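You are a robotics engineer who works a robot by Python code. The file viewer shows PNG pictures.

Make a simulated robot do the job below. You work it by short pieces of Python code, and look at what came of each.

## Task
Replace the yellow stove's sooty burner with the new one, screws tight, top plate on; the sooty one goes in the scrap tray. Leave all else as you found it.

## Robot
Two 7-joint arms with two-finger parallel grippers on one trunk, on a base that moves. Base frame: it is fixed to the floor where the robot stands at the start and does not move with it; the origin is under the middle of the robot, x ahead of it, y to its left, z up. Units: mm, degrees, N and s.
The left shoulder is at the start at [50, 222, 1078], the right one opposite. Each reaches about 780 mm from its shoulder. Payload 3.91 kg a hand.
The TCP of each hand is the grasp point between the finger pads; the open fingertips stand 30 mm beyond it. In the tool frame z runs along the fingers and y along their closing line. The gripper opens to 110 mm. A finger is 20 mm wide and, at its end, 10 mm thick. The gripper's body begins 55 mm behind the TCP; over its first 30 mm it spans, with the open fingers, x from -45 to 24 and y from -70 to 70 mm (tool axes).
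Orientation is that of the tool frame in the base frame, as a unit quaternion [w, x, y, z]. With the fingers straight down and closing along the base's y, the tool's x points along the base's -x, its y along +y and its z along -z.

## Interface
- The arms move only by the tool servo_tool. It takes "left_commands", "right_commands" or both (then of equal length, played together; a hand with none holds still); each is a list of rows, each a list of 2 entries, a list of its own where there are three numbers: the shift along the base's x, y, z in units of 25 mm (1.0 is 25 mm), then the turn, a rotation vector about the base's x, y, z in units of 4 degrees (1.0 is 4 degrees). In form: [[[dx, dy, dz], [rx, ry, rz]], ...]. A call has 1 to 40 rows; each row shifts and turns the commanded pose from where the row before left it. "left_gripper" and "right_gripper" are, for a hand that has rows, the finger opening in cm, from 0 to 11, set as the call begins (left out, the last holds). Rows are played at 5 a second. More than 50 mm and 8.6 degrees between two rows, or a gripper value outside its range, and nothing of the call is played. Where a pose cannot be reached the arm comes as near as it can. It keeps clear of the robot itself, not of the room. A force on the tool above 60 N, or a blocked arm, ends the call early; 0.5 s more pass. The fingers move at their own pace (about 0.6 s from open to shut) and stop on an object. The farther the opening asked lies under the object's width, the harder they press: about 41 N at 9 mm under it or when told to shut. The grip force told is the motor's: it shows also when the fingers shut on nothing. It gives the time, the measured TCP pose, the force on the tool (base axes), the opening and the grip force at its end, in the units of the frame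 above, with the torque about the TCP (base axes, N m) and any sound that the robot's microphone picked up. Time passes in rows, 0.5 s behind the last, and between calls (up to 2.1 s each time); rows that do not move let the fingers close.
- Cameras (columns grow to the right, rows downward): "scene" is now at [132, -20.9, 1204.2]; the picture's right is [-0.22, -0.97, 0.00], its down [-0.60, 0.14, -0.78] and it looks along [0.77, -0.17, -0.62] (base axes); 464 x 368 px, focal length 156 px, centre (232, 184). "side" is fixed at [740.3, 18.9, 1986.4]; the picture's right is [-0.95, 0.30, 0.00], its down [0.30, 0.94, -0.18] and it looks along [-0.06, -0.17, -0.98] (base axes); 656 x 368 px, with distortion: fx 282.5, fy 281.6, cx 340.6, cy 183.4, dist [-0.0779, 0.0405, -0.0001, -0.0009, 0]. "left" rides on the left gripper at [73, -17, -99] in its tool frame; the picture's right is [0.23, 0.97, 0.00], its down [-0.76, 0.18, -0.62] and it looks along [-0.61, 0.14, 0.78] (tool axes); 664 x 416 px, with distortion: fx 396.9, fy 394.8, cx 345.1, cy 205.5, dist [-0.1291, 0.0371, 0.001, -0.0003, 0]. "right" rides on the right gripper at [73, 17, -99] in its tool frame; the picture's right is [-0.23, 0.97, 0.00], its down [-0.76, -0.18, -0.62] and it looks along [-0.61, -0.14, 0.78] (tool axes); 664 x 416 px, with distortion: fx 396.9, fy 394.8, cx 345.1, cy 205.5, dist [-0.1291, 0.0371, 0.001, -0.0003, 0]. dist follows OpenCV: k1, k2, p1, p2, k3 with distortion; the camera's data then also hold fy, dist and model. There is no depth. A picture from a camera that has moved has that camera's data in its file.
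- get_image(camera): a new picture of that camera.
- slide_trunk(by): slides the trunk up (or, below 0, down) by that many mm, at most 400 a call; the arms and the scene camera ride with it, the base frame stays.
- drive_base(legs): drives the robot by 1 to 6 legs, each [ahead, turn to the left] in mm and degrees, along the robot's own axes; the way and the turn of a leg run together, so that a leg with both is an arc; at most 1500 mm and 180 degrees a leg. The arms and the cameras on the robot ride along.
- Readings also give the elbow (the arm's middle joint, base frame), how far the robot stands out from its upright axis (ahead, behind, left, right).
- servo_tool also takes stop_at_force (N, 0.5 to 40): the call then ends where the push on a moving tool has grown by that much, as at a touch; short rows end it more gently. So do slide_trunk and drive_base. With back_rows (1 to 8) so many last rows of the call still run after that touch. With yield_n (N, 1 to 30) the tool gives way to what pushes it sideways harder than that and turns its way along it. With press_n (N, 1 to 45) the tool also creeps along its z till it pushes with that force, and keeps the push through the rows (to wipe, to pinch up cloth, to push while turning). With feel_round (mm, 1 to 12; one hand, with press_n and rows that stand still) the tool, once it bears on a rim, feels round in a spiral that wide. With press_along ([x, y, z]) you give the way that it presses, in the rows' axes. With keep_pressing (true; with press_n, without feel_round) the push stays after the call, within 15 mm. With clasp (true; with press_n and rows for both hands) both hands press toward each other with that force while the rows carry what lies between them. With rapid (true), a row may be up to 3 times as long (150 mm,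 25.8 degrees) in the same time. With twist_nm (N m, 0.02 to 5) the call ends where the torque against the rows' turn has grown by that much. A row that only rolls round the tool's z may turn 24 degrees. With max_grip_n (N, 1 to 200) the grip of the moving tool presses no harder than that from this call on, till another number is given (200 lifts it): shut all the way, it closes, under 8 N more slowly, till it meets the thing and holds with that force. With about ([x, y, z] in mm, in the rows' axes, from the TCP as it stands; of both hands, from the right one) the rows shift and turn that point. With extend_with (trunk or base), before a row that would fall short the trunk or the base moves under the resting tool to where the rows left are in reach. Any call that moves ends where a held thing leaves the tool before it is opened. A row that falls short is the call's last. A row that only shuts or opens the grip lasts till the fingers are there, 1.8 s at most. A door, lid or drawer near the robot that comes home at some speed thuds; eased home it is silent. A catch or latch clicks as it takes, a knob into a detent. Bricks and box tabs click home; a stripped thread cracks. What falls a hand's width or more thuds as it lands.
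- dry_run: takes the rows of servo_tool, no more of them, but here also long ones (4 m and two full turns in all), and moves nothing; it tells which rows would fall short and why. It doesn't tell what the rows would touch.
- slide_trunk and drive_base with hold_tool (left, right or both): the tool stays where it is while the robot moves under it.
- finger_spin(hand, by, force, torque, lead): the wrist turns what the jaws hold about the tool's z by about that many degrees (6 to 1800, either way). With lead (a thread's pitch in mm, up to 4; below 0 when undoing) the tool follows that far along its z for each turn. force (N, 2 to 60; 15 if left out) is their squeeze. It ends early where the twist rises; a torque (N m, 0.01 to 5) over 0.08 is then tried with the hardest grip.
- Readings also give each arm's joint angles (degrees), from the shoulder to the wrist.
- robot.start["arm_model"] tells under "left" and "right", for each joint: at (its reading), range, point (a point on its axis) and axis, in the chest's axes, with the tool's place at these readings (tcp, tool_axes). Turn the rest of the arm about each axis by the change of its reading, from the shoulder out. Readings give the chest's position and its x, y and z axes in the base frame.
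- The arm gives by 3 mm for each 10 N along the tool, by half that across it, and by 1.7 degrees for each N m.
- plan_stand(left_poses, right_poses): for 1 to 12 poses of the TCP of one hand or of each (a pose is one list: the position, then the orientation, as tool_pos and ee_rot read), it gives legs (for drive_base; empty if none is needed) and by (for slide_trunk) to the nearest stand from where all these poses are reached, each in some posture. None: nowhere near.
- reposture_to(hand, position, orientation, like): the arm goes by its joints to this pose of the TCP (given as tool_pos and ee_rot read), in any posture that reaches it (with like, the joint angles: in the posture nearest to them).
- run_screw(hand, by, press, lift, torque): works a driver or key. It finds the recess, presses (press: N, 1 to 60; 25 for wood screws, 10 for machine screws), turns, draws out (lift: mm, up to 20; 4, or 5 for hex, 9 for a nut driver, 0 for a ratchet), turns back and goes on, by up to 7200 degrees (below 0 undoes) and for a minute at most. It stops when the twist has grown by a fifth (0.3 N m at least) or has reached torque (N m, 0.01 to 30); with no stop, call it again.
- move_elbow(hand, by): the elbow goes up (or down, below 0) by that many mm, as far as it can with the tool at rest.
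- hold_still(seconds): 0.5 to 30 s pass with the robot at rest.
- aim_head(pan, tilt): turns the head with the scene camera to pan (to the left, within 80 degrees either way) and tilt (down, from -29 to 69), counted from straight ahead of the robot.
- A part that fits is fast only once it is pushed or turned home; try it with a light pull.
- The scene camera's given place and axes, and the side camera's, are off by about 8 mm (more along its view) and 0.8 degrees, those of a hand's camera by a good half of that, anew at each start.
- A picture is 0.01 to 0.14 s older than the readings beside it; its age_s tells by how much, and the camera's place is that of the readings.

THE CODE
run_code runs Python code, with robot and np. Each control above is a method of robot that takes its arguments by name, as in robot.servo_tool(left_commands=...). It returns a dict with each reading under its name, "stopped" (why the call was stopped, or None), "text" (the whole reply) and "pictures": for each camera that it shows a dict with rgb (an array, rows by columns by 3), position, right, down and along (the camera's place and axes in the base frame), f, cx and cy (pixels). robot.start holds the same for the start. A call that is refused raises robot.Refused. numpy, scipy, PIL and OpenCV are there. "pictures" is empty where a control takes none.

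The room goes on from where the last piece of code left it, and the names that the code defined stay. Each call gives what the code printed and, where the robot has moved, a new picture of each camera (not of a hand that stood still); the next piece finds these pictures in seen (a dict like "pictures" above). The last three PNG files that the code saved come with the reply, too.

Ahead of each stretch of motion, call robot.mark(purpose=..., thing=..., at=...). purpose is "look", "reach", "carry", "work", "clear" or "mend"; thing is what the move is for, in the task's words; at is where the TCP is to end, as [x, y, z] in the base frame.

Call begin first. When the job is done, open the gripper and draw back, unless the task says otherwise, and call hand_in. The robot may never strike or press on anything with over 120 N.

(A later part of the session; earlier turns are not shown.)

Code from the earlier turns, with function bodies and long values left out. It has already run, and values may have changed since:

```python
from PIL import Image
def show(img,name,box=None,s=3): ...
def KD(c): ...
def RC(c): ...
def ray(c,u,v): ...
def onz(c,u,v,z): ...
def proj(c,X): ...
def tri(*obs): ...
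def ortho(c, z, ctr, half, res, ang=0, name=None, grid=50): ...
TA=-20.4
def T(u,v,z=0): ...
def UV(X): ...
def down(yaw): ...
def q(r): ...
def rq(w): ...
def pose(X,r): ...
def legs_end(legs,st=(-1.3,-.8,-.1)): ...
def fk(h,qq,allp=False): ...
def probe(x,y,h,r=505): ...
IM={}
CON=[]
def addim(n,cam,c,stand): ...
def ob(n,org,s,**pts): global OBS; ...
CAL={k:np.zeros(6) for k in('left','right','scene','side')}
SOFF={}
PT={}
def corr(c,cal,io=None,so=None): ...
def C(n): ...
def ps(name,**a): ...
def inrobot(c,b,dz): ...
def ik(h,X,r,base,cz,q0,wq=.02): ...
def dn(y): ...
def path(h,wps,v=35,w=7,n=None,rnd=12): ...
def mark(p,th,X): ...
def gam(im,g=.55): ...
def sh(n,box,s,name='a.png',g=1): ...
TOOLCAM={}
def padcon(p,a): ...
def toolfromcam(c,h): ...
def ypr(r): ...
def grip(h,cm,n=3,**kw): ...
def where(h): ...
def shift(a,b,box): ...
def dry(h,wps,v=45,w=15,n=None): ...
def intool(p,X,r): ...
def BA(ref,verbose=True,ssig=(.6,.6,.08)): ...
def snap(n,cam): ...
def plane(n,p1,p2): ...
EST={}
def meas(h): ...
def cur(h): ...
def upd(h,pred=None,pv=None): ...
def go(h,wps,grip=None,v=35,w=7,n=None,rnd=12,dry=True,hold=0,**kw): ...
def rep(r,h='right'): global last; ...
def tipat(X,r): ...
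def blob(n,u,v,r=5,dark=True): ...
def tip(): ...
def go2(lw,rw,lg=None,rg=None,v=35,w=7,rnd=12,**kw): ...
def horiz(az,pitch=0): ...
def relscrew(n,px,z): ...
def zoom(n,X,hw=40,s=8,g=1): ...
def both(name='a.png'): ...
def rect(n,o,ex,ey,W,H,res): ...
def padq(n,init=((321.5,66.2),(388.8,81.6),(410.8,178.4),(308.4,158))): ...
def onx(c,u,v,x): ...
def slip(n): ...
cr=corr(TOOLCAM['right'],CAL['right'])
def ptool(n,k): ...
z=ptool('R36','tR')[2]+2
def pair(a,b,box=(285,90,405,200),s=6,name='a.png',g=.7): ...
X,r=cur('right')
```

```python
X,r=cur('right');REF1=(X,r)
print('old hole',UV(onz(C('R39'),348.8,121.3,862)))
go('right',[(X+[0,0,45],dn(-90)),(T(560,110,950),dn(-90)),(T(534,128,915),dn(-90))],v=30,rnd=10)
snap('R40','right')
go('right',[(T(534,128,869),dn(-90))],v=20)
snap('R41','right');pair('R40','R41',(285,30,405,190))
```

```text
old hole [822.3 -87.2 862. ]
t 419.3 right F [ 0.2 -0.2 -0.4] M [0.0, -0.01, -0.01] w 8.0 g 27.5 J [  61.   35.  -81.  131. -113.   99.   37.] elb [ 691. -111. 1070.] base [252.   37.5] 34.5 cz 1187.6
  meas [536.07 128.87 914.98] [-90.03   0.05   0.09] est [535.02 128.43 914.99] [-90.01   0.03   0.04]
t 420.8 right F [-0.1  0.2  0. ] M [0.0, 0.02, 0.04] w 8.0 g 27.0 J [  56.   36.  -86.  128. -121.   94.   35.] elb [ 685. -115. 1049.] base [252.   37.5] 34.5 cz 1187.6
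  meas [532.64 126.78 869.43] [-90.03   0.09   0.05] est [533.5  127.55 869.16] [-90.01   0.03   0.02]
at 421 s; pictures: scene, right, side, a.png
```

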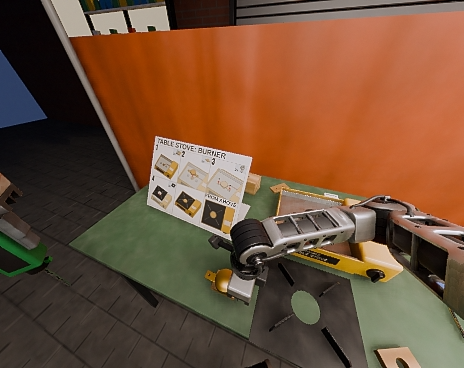

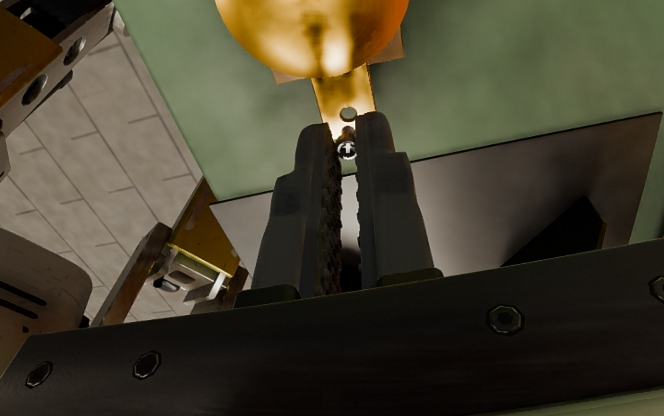

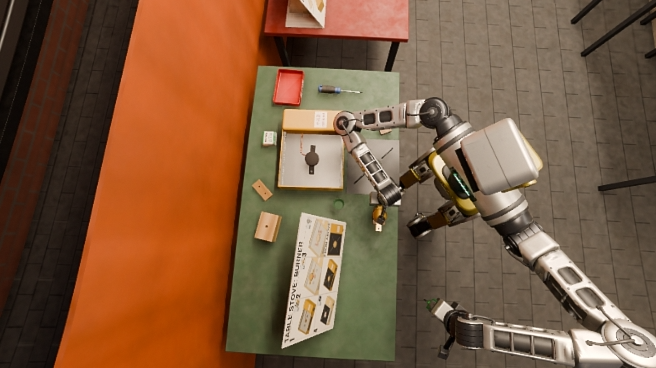

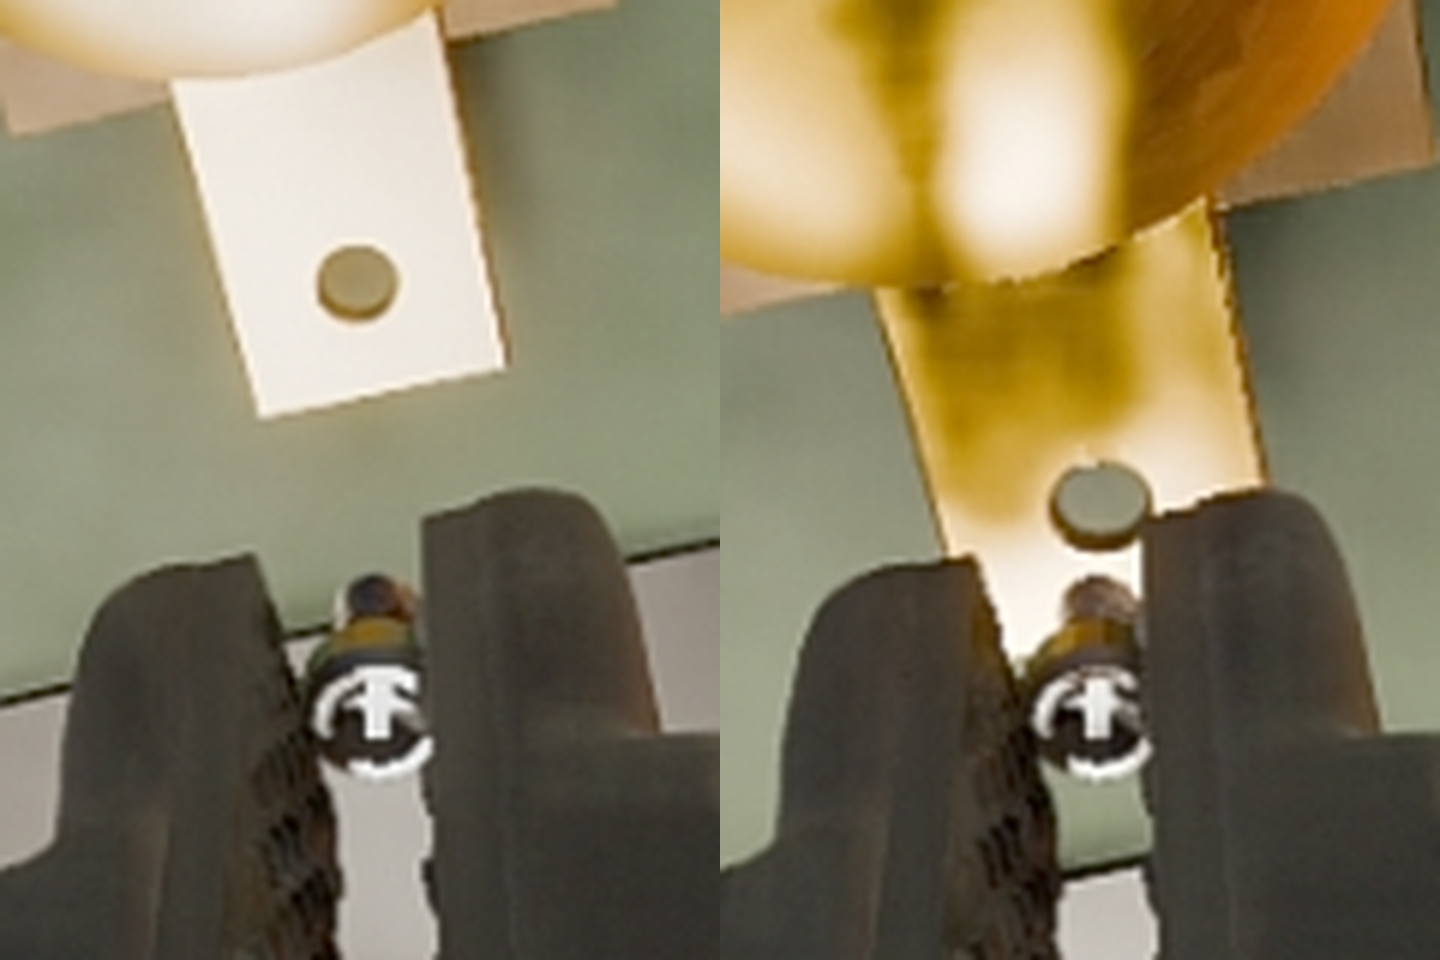

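```python
ob('R40',(285,30),6,nR=(358,284,.3));ob('R41',(285,30),6,nR=(381,505,.3))
ob('R39',(285,90),6,oR=(381,188,.7))
BA(3,['nR','nL'],ssig=(1,1,.1))
cr=corr(TOOLCAM['right'],CAL['right'])
h=ptool('R41','nR');print('hole',h,'dia',np.linalg.norm(onz(cr,285+329/6,30+505/6,h[2])-onz(cr,285+434/6,30+505/6,h[2])))
print('head top',onz(cr,285+376/6,30+720/6,24.6))
for z in(36,37,38):print('end',onz(cr,285+379/6,30+608/6,z),'front edge',onz(cr,285+376/6,30+572/6,z))
print('old hole in tool',onz(cr,348.5,121.3,46.5))
```

```text
left [ 1.25 -5.14  5.89  0.49 -0.27  0.25] +- [0.46 0.56 0.78 0.09 0.08 0.08]
right [ 0.27 -0.25  9.04  0.22  0.42 -0.25] +- [0.52 0.62 0.85 0.13 0.11 0.11]
nL [536.5 231.6 818.4] +- [0.7 0.7 1. ]
nR [534.  127.5 818.4] +- [0.6 0.6 1. ]
big [('D', 'tFL', [0.3, -1.4]), ('L0', 'TNL', [-1.2, 0.3]), ('L10', 'rFL', [0.7, -1.1]), ('R8', 'lNL', [-0.2, -2.0])]
hole [ 0.8  0.9 50.9] dia 6.847036956128639
head top [ 0.2  0.4 24.6]
end [ 1.1  0.8 36. ] front edge [ 3.5  1.2 36. ]
end [ 0.6  0.7 37. ] front edge [ 3.   1.1 37. ]
end [ 0.1  0.6 38. ] front edge [ 2.5  1.  38. ]
old hole in tool [-0.1  0.7 46.5]
at 421 s; pictures: none, as the robot has not moved
```

```python
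X,r=cur('right')
go('right',[(X+r.apply([.4,.3,6]),r),(X+r.apply([.4,.3,19]),r)],v=3,rnd=0,stop_at_force=3)
snap('R42','right');pair('R41','R42',(285,30,405,190))
```

```text
t 423.1 right F [-0.2 -0.5  0. ] M [-0.02, 0.0, 0.02] w 8.0 g 27.2 J [  55.   36.  -87.  126. -124.   92.   34.] elb [ 681. -119. 1041.] base [252.   37.5] 34.5 cz 1187.6
  meas [531.74 127.92 850.03] [-90.06   0.08   0.07] est [533.16 127.95 850.12] [-90.02   0.05   0.03]
at 423 s; pictures: scene, right, side, a.png
```

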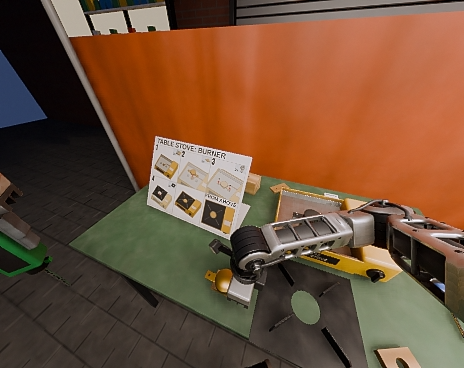

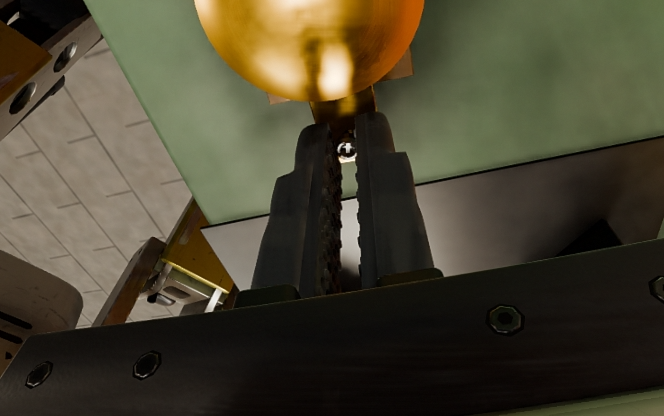

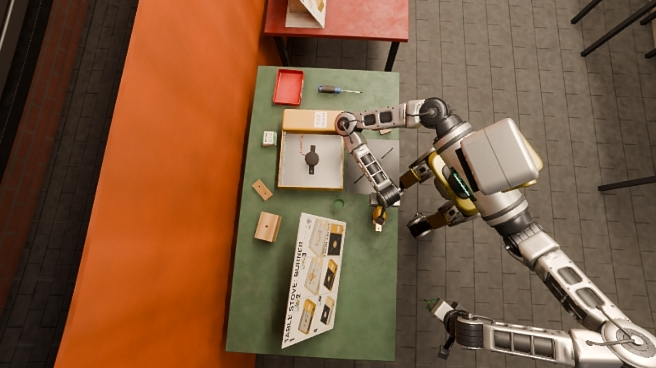

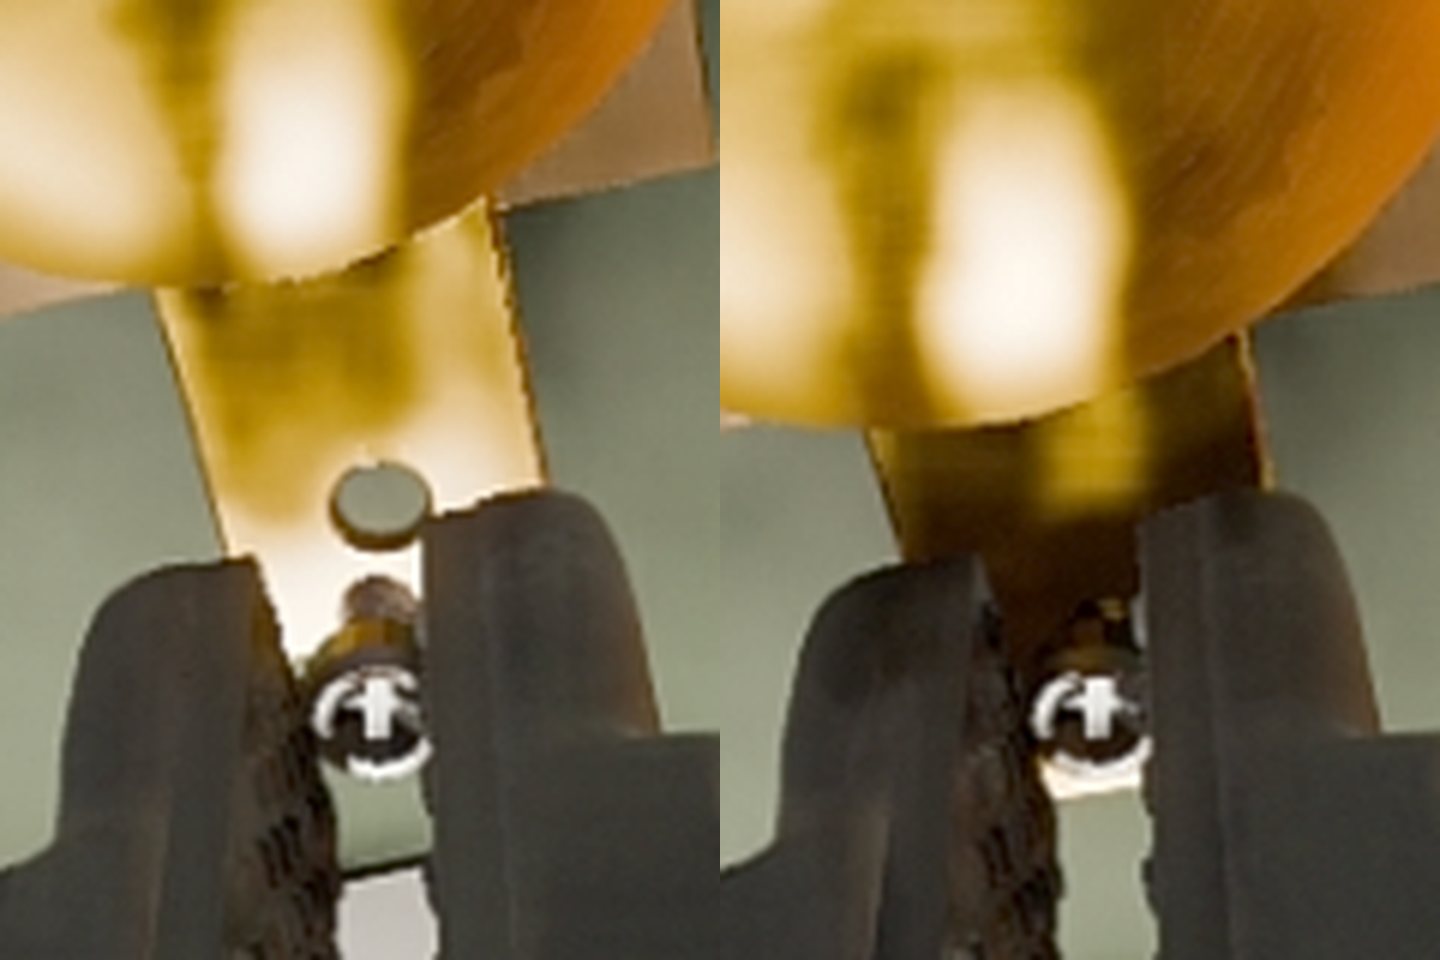

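```python
X,r=cur('right')
mark('clear','the right screw',X+[0,0,30])
grip('right',2,1)
snap('R43','right')
mark('reach','the left screw',T(821.4,16,894))
go('right',[(X+[0,0,70],dn(-90)),(T(600,100,950),dn(-90)),(T(821.4,16,950),dn(-90)),(T(821.4,16,915),dn(-90))],v=30,rnd=10)
snap('R44','right');pair('R43','R44',(285,60,405,190))
```

```text
t 423.6 right F [-0.2 -0.9 -0.3] M [-0.02, 0.03, 0.0] w 19.7 g 0.0 J [  55.   35.  -88.  126. -124.   92.   34.] elb [ 679. -119. 1042.] base [252.   37.5] 34.5 cz 1187.6
t 427.5 right F [-0.2  0.2  0.1] M [-0.04, 0.01, 0.01] w 19.7 g 0.2 J [  65.   62.  -72.   94. -102.   87.  -24.] elb [ 687. -235. 1128.] base [252.   37.5] 34.5 cz 1187.2
  meas [820.4   17.18 914.57] [-89.96  -0.16  -0.26] est [820.9   16.59 914.78] [-89.98  -0.08  -0.13]
at 427 s; pictures: scene, right, side, a.png
```

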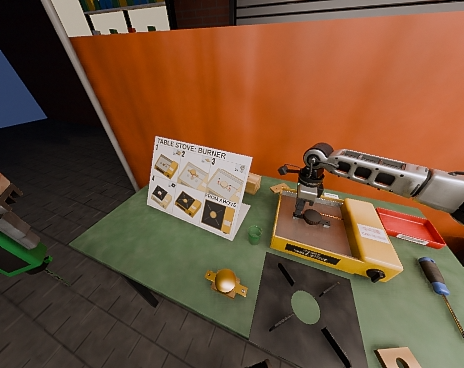

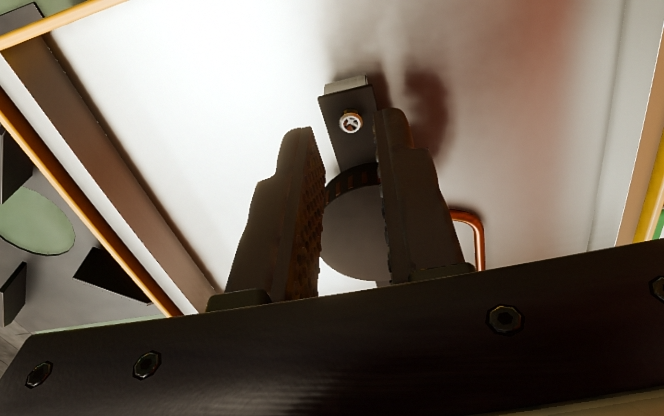

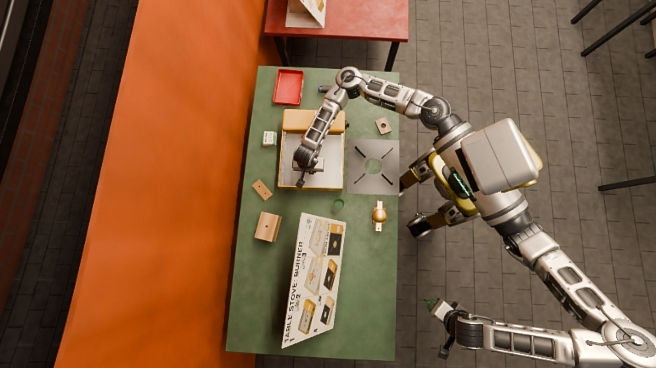

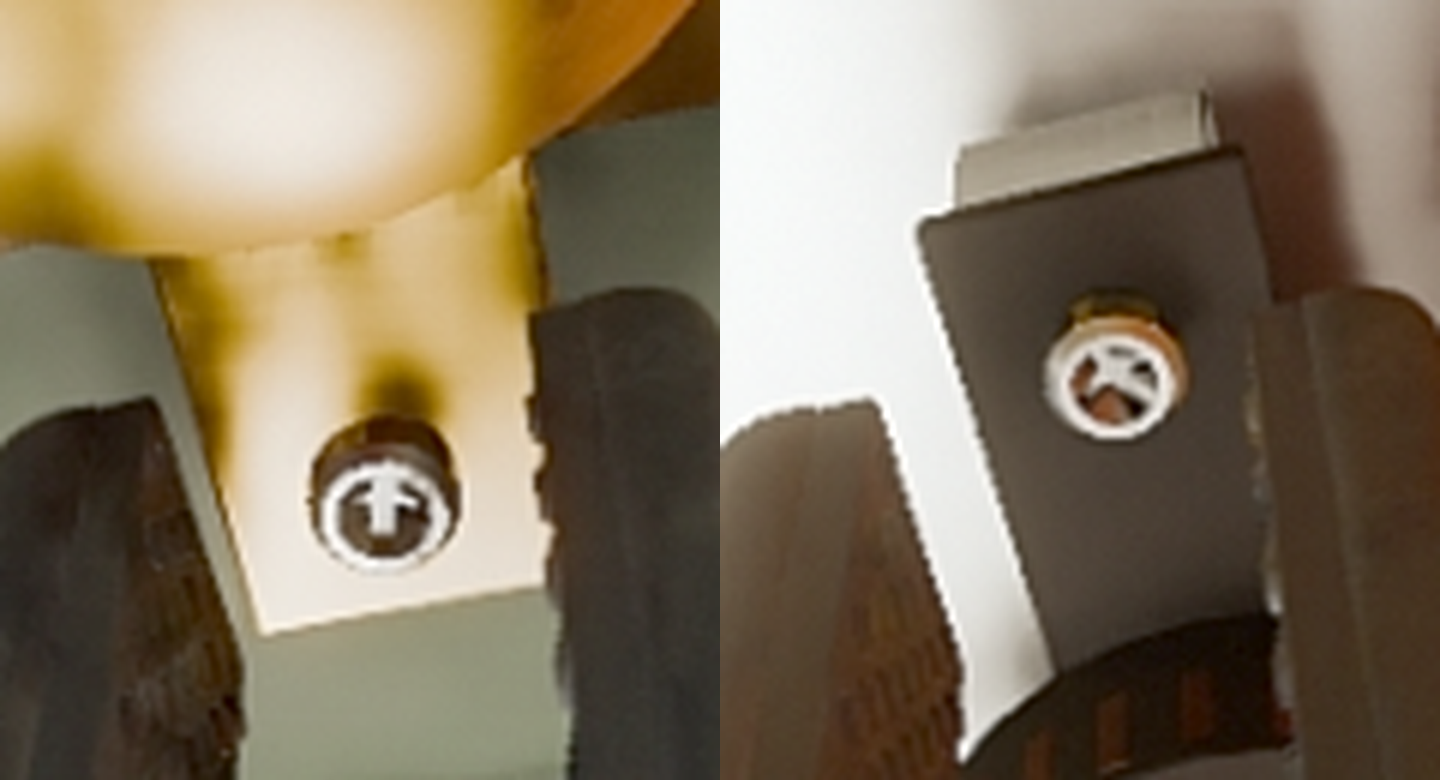

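```python
s=onz(cr,350.5,124,45.3);print(s,onz(cr,285+200/6,60+232/6,52.6),onz(cr,285+524/6,60+160/6,52.6))
X,r=cur('right')
go('right',[(X+r.apply([s[0]-.2,s[1]-.4,20.7]),r)],v=6,stop_at_force=4)
snap('R45','right')
grip('right',0,2,max_grip_n=15);upd('right',EST['right'][:2],EST['right'][2])
snap('R46','right');pair('R45','R46',name='b.png')
X,r=cur('right');F=np.array(last['right_ft_force']);dl=np.r_[F[:2]*.17,0] if np.linalg.norm(F[:2])>1.2 else np.zeros(3)
mark('carry','the left screw',PT['nL']+[0,0,32])
go('right',[(X+dl+[0,0,.6],r),(X+dl+[0,0,14],r)],v=2,rnd=0,stop_at_force=6)
snap('R47','right');pair('R46','R47')
```

```text
[-0.8  1.3 45.3] [ 9.2 -9.1 52.6] [ 9.1 12.2 52.6]
t 429.0 right F [-0.1  0.4  0.6] M [0.01, -0.02, -0.01] w 19.7 g 0.0 J [  63.   61.  -73.   93. -103.   84.  -25.] elb [ 682. -237. 1123.] base [252.   37.5] 34.5 cz 1187.2
  meas [822.26  15.06 894.81] [-89.97  -0.16  -0.31] est [821.97  15.35 894.35] [-89.98  -0.11  -0.2 ]
t 430.4 right F [-0.3 -0.1 -0.3] M [0.06, 0.0, 0.0] w 8.1 g 25.8 J [  63.   61.  -73.   92. -103.   84.  -25.] elb [ 682. -236. 1119.] base [252.   37.5] 34.5 cz 1187.2
  meas [822.19  15.5  894.57] [-90.05  -0.11  -0.39] est [822.03  15.39 894.41] [-90.    -0.11  -0.25]
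t 432.7 right F [-0.3 -0.   0.5] M [0.02, 0.01, 0.0] w 8.1 g 25.1 J [  64.   62.  -72.   94. -102.   86.  -25.] elb [ 684. -239. 1124.] base [252.   37.5] 34.5 cz 1187.2
  meas [821.85  15.74 908.22] [-90.11  -0.09  -0.35] est [821.99  15.48 908.36] [-90.03  -0.11  -0.28]
at 433 s; pictures: scene, right, side, b.png, a.png
```

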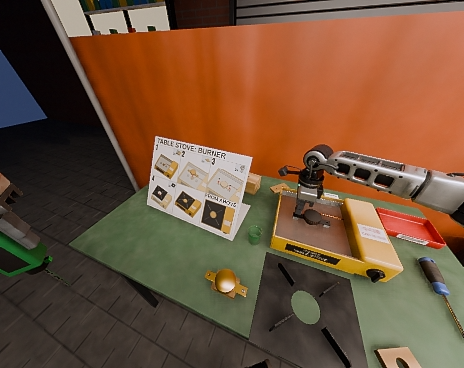

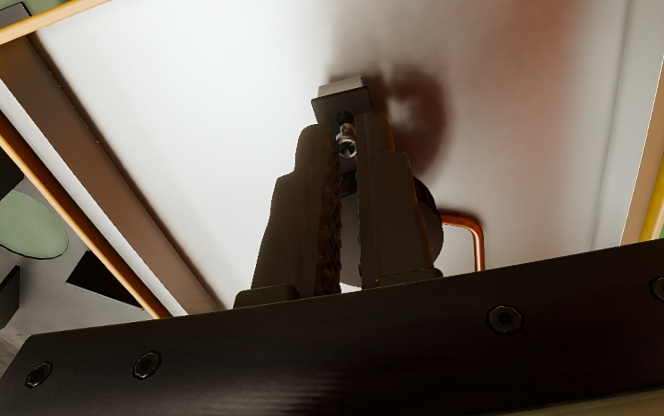

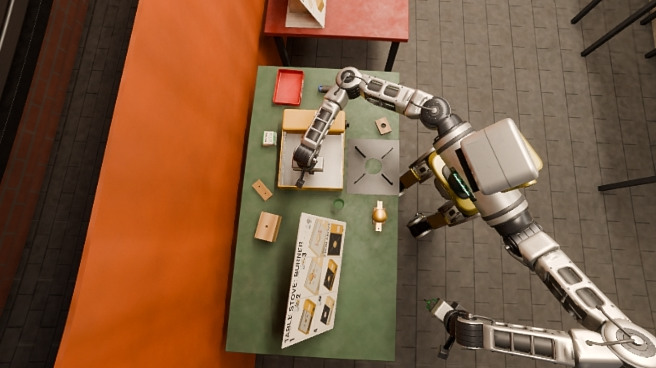

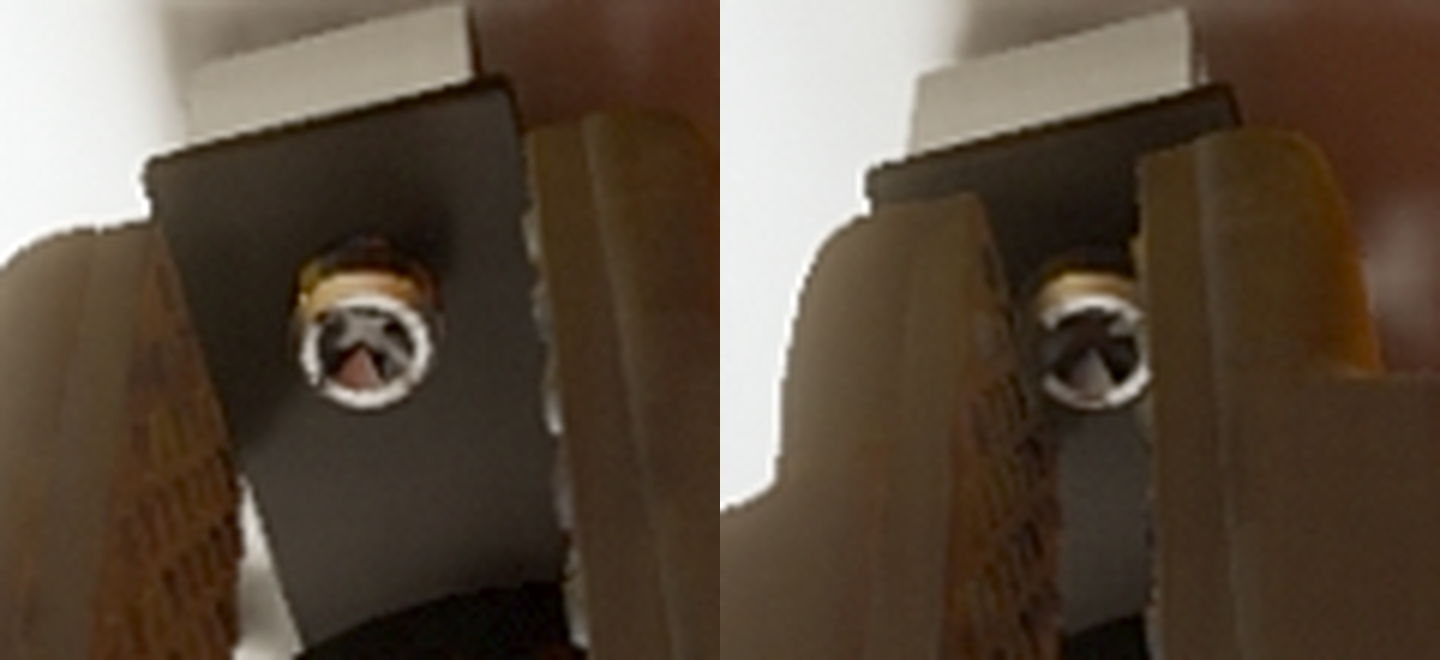

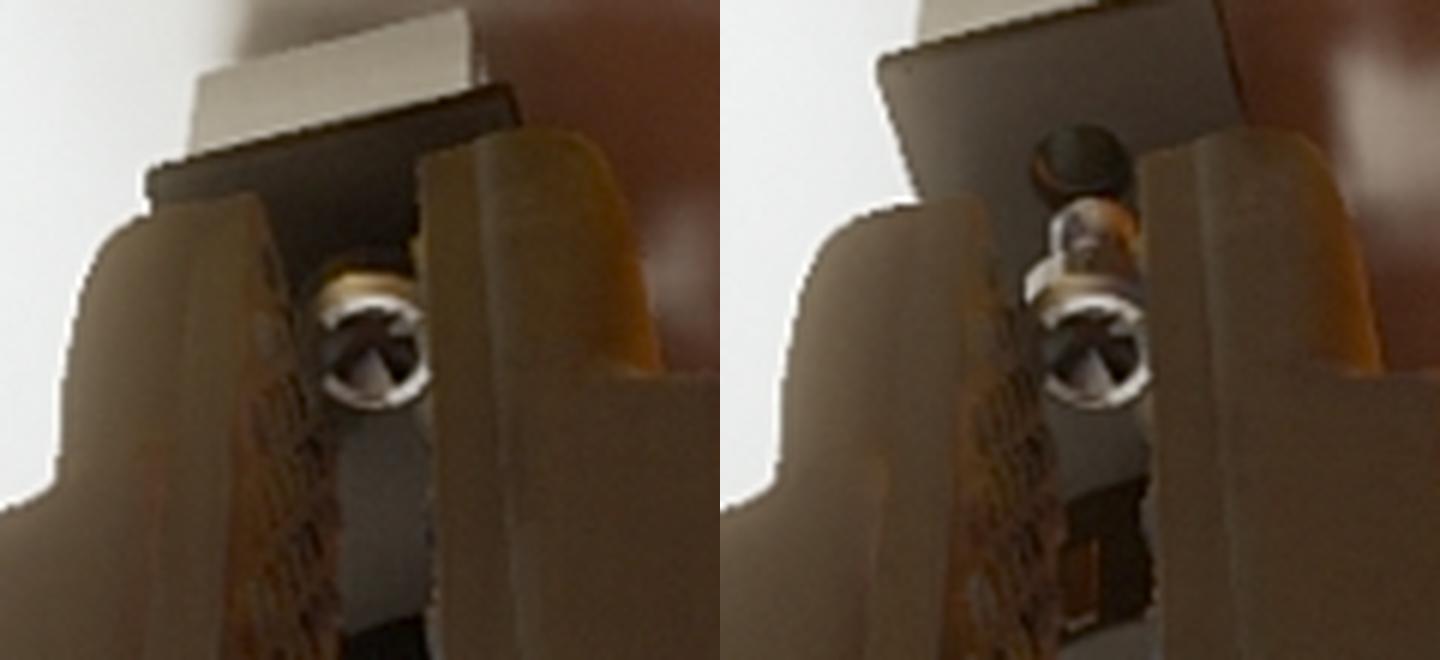

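```python
X,r=cur('right');REF2=(X,r)
print('old hole',UV(onz(C('R47'),285+362/6,90+168/6,862)))
go('right',[(X+[0,0,42],dn(-90)),(T(570,185,945),dn(-90)),(T(536.3,230.5,910),dn(-90)),(T(536.3,230.5,869),dn(-90))],v=30,rnd=10)
snap('R48','right');pair('R41','R48',(285,30,405,190))
```

```text
old hole [821.7  17.8 862. ]
t 436.8 right F [-0.5  0.1  0.1] M [-0.02, 0.0, -0.01] w 8.1 g 25.5 J [  61.   18.  -85.  106. -117.   93.   31.] elb [ 671.  -26. 1050.] base [252.   37.5] 34.5 cz 1188.3
  meas [536.02 230.73 868.34] [-90.07  -0.05   0.1 ] est [536.16 230.61 868.68] [-90.03  -0.02   0.05]
at 437 s; pictures: scene, right, side, a.png
```

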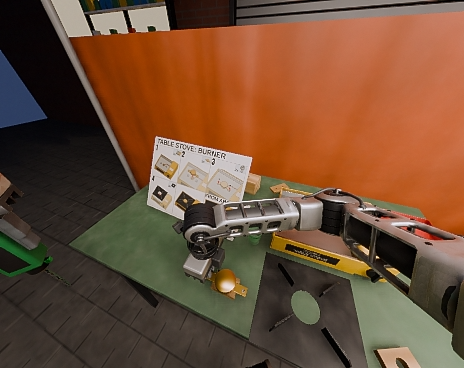

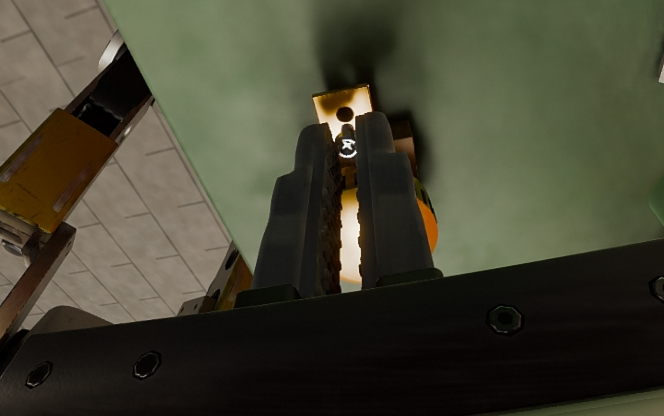

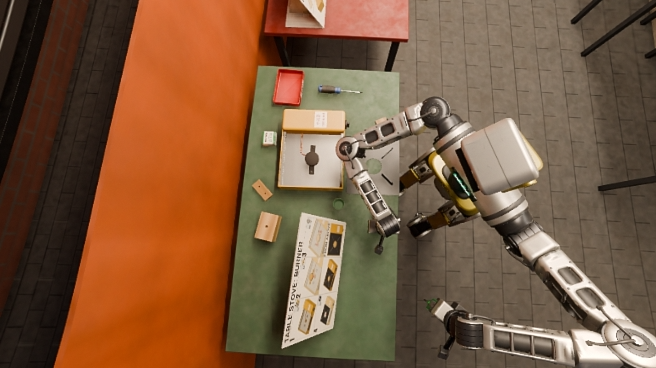

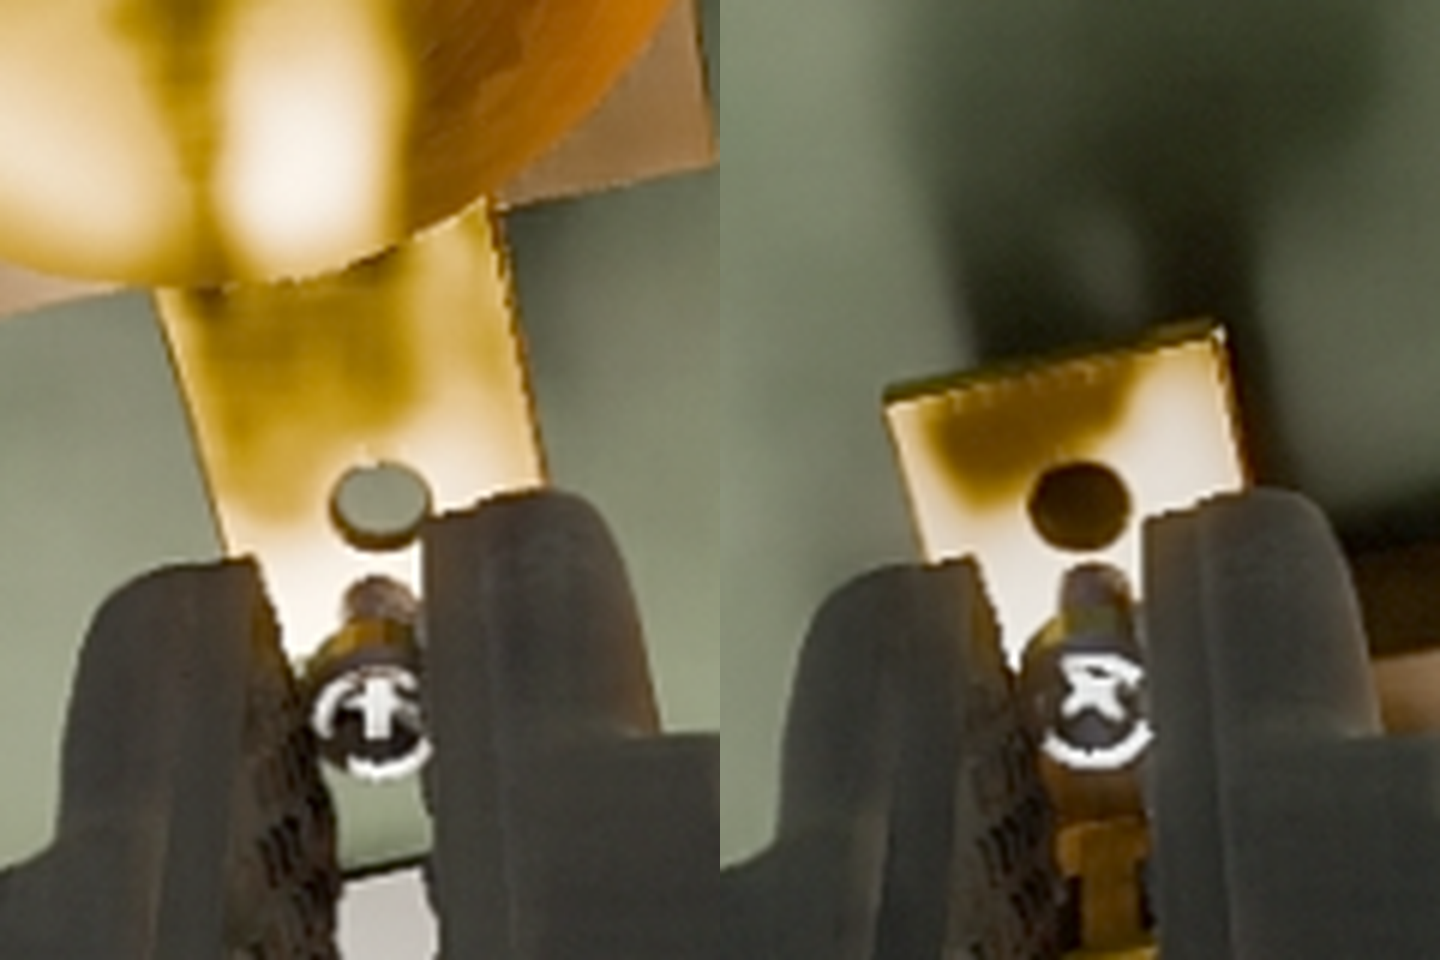

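```python
ob('R48',(285,30),6,nL=(360,506,.3))
h=onz(cr,285+360/6,30+506/6,50.4);e=onz(cr,285+378/6,30+596/6,37.4);print(h,e)
X,r=cur('right');dl=h-e;dl[0]+=.2
go('right',[(X+r.apply([dl[0],dl[1],6]),r),(X+r.apply([dl[0],dl[1],18.6]),r)],v=3,rnd=0,stop_at_force=3)
snap('R49','right');pair('R48','R49',(285,30,405,190))
```

```text
[ 1.2 -0.4 50.4] [ 1.2  0.8 37.4]
t 438.8 right F [ 0.7  0.4 -0.1] M [0.02, -0.02, 0.02] w 8.1 g 24.8 J [  60.   18.  -87.  105. -119.   91.   31.] elb [ 667.  -26. 1043.] base [252.   37.5] 34.5 cz 1188.3
  meas [535.59 231.24 850.48] [-90.06  -0.01   0.13] est [535.22 230.99 850.22] [-90.04  -0.02   0.08]
at 439 s; pictures: scene, right, side, a.png
```

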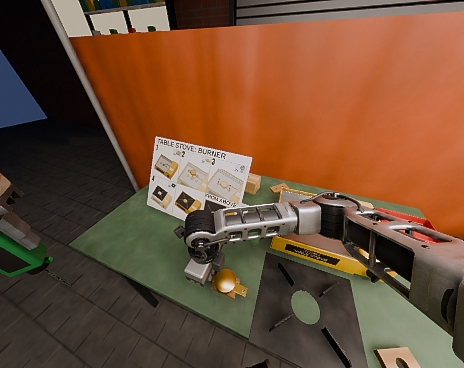

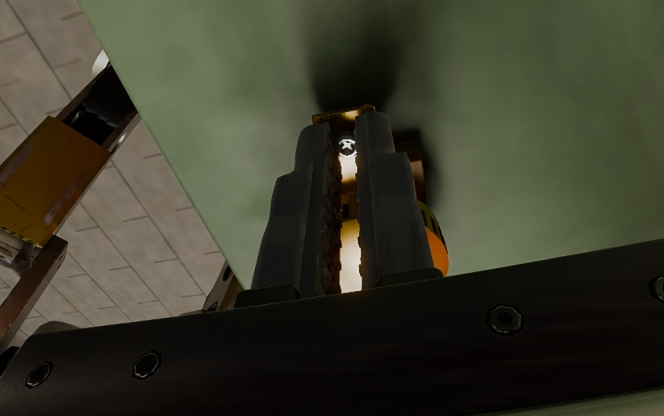

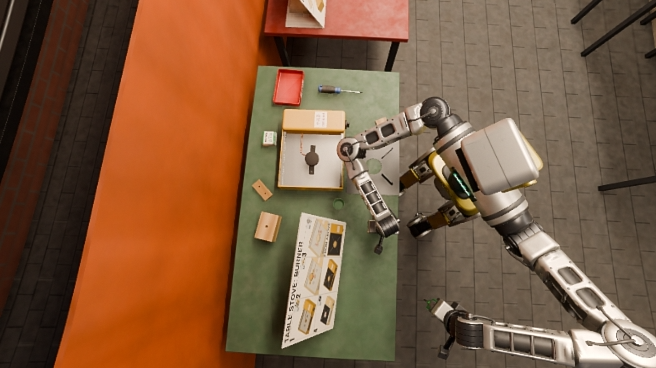

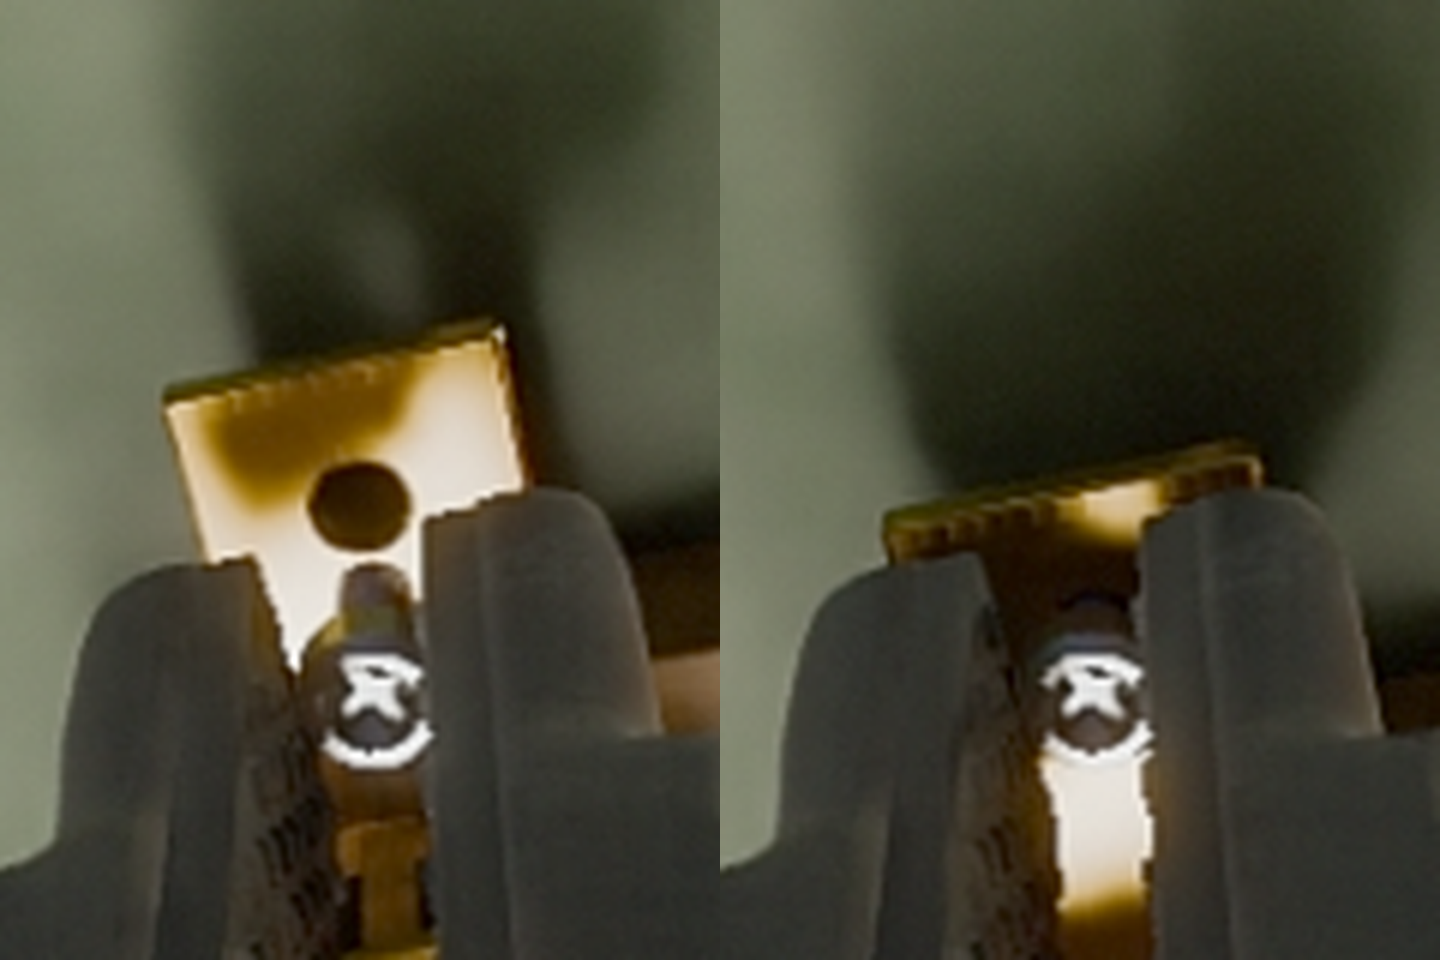

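```python
X,r=cur('right')
mark('clear','the left screw',X+[0,0,30])
grip('right',2,1)
snap('R50','right')
mark('reach','the sooty burner',T(822,-35.3,893))
go('right',[(X+[0,0,45],dn(-90))],v=30)
snap('R51','right')
go('right',[(T(600,170,950),dn(-90)),(T(822,-35.3,950),dn(-89.3)),(T(822,-35.3,925),dn(-89.3))],v=30,rnd=10,grip=8,max_grip_n=200)
snap('R52','right');sh('R51',(200,0,500,300),3,'a.png',.7);sh('R52',(200,0,500,300),4,'b.png',.7)
Image.fromarray(np.vstack([np.hstack([ortho(C(n),830,T(955,-385),(90,120),.4,TA,None,20) for n in p]) for p in(('L3','L4'),('R1','D'))])).save('c.png')
```

```text
t 439.4 right F [-0.9 -0.5 -0.1] M [0.01, 0.02, 0.02] w 19.9 g 0.1 J [  60.   18.  -87.  105. -119.   91.   31.] elb [ 667.  -26. 1043.] base [252.   37.5] 34.5 cz 1188.3
t 440.4 right F [-0.5 -0.5 -0.6] M [0.0, -0.01, 0.03] w 19.9 g 0.0 J [  64.   18.  -83.  109. -114.   96.   33.] elb [ 674.  -21. 1062.] base [252.   37.5] 34.5 cz 1188.3
  meas [534.37 229.78 894.25] [-90.07   0.07   0.14] est [534.96 230.62 894.92] [-90.02   0.02   0.04]
t 444.1 right F [-0.5  1.2 -0.3] M [0.0, 0.01, 0.02] w 80.1 g 0.1 J [  62.   71.  -69.   98. -100.   86.  -30.] elb [ 666. -278. 1142.] base [252.   37.5] 34.5 cz 1188.3
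  meas [821.93 -35.47 926.26] [-89.41  -0.11  -0.1 ] est [821.96 -35.38 925.63] [-89.35  -0.05  -0.05]
at 444 s; pictures: scene, right, side, a.png, b.png, c.png
```

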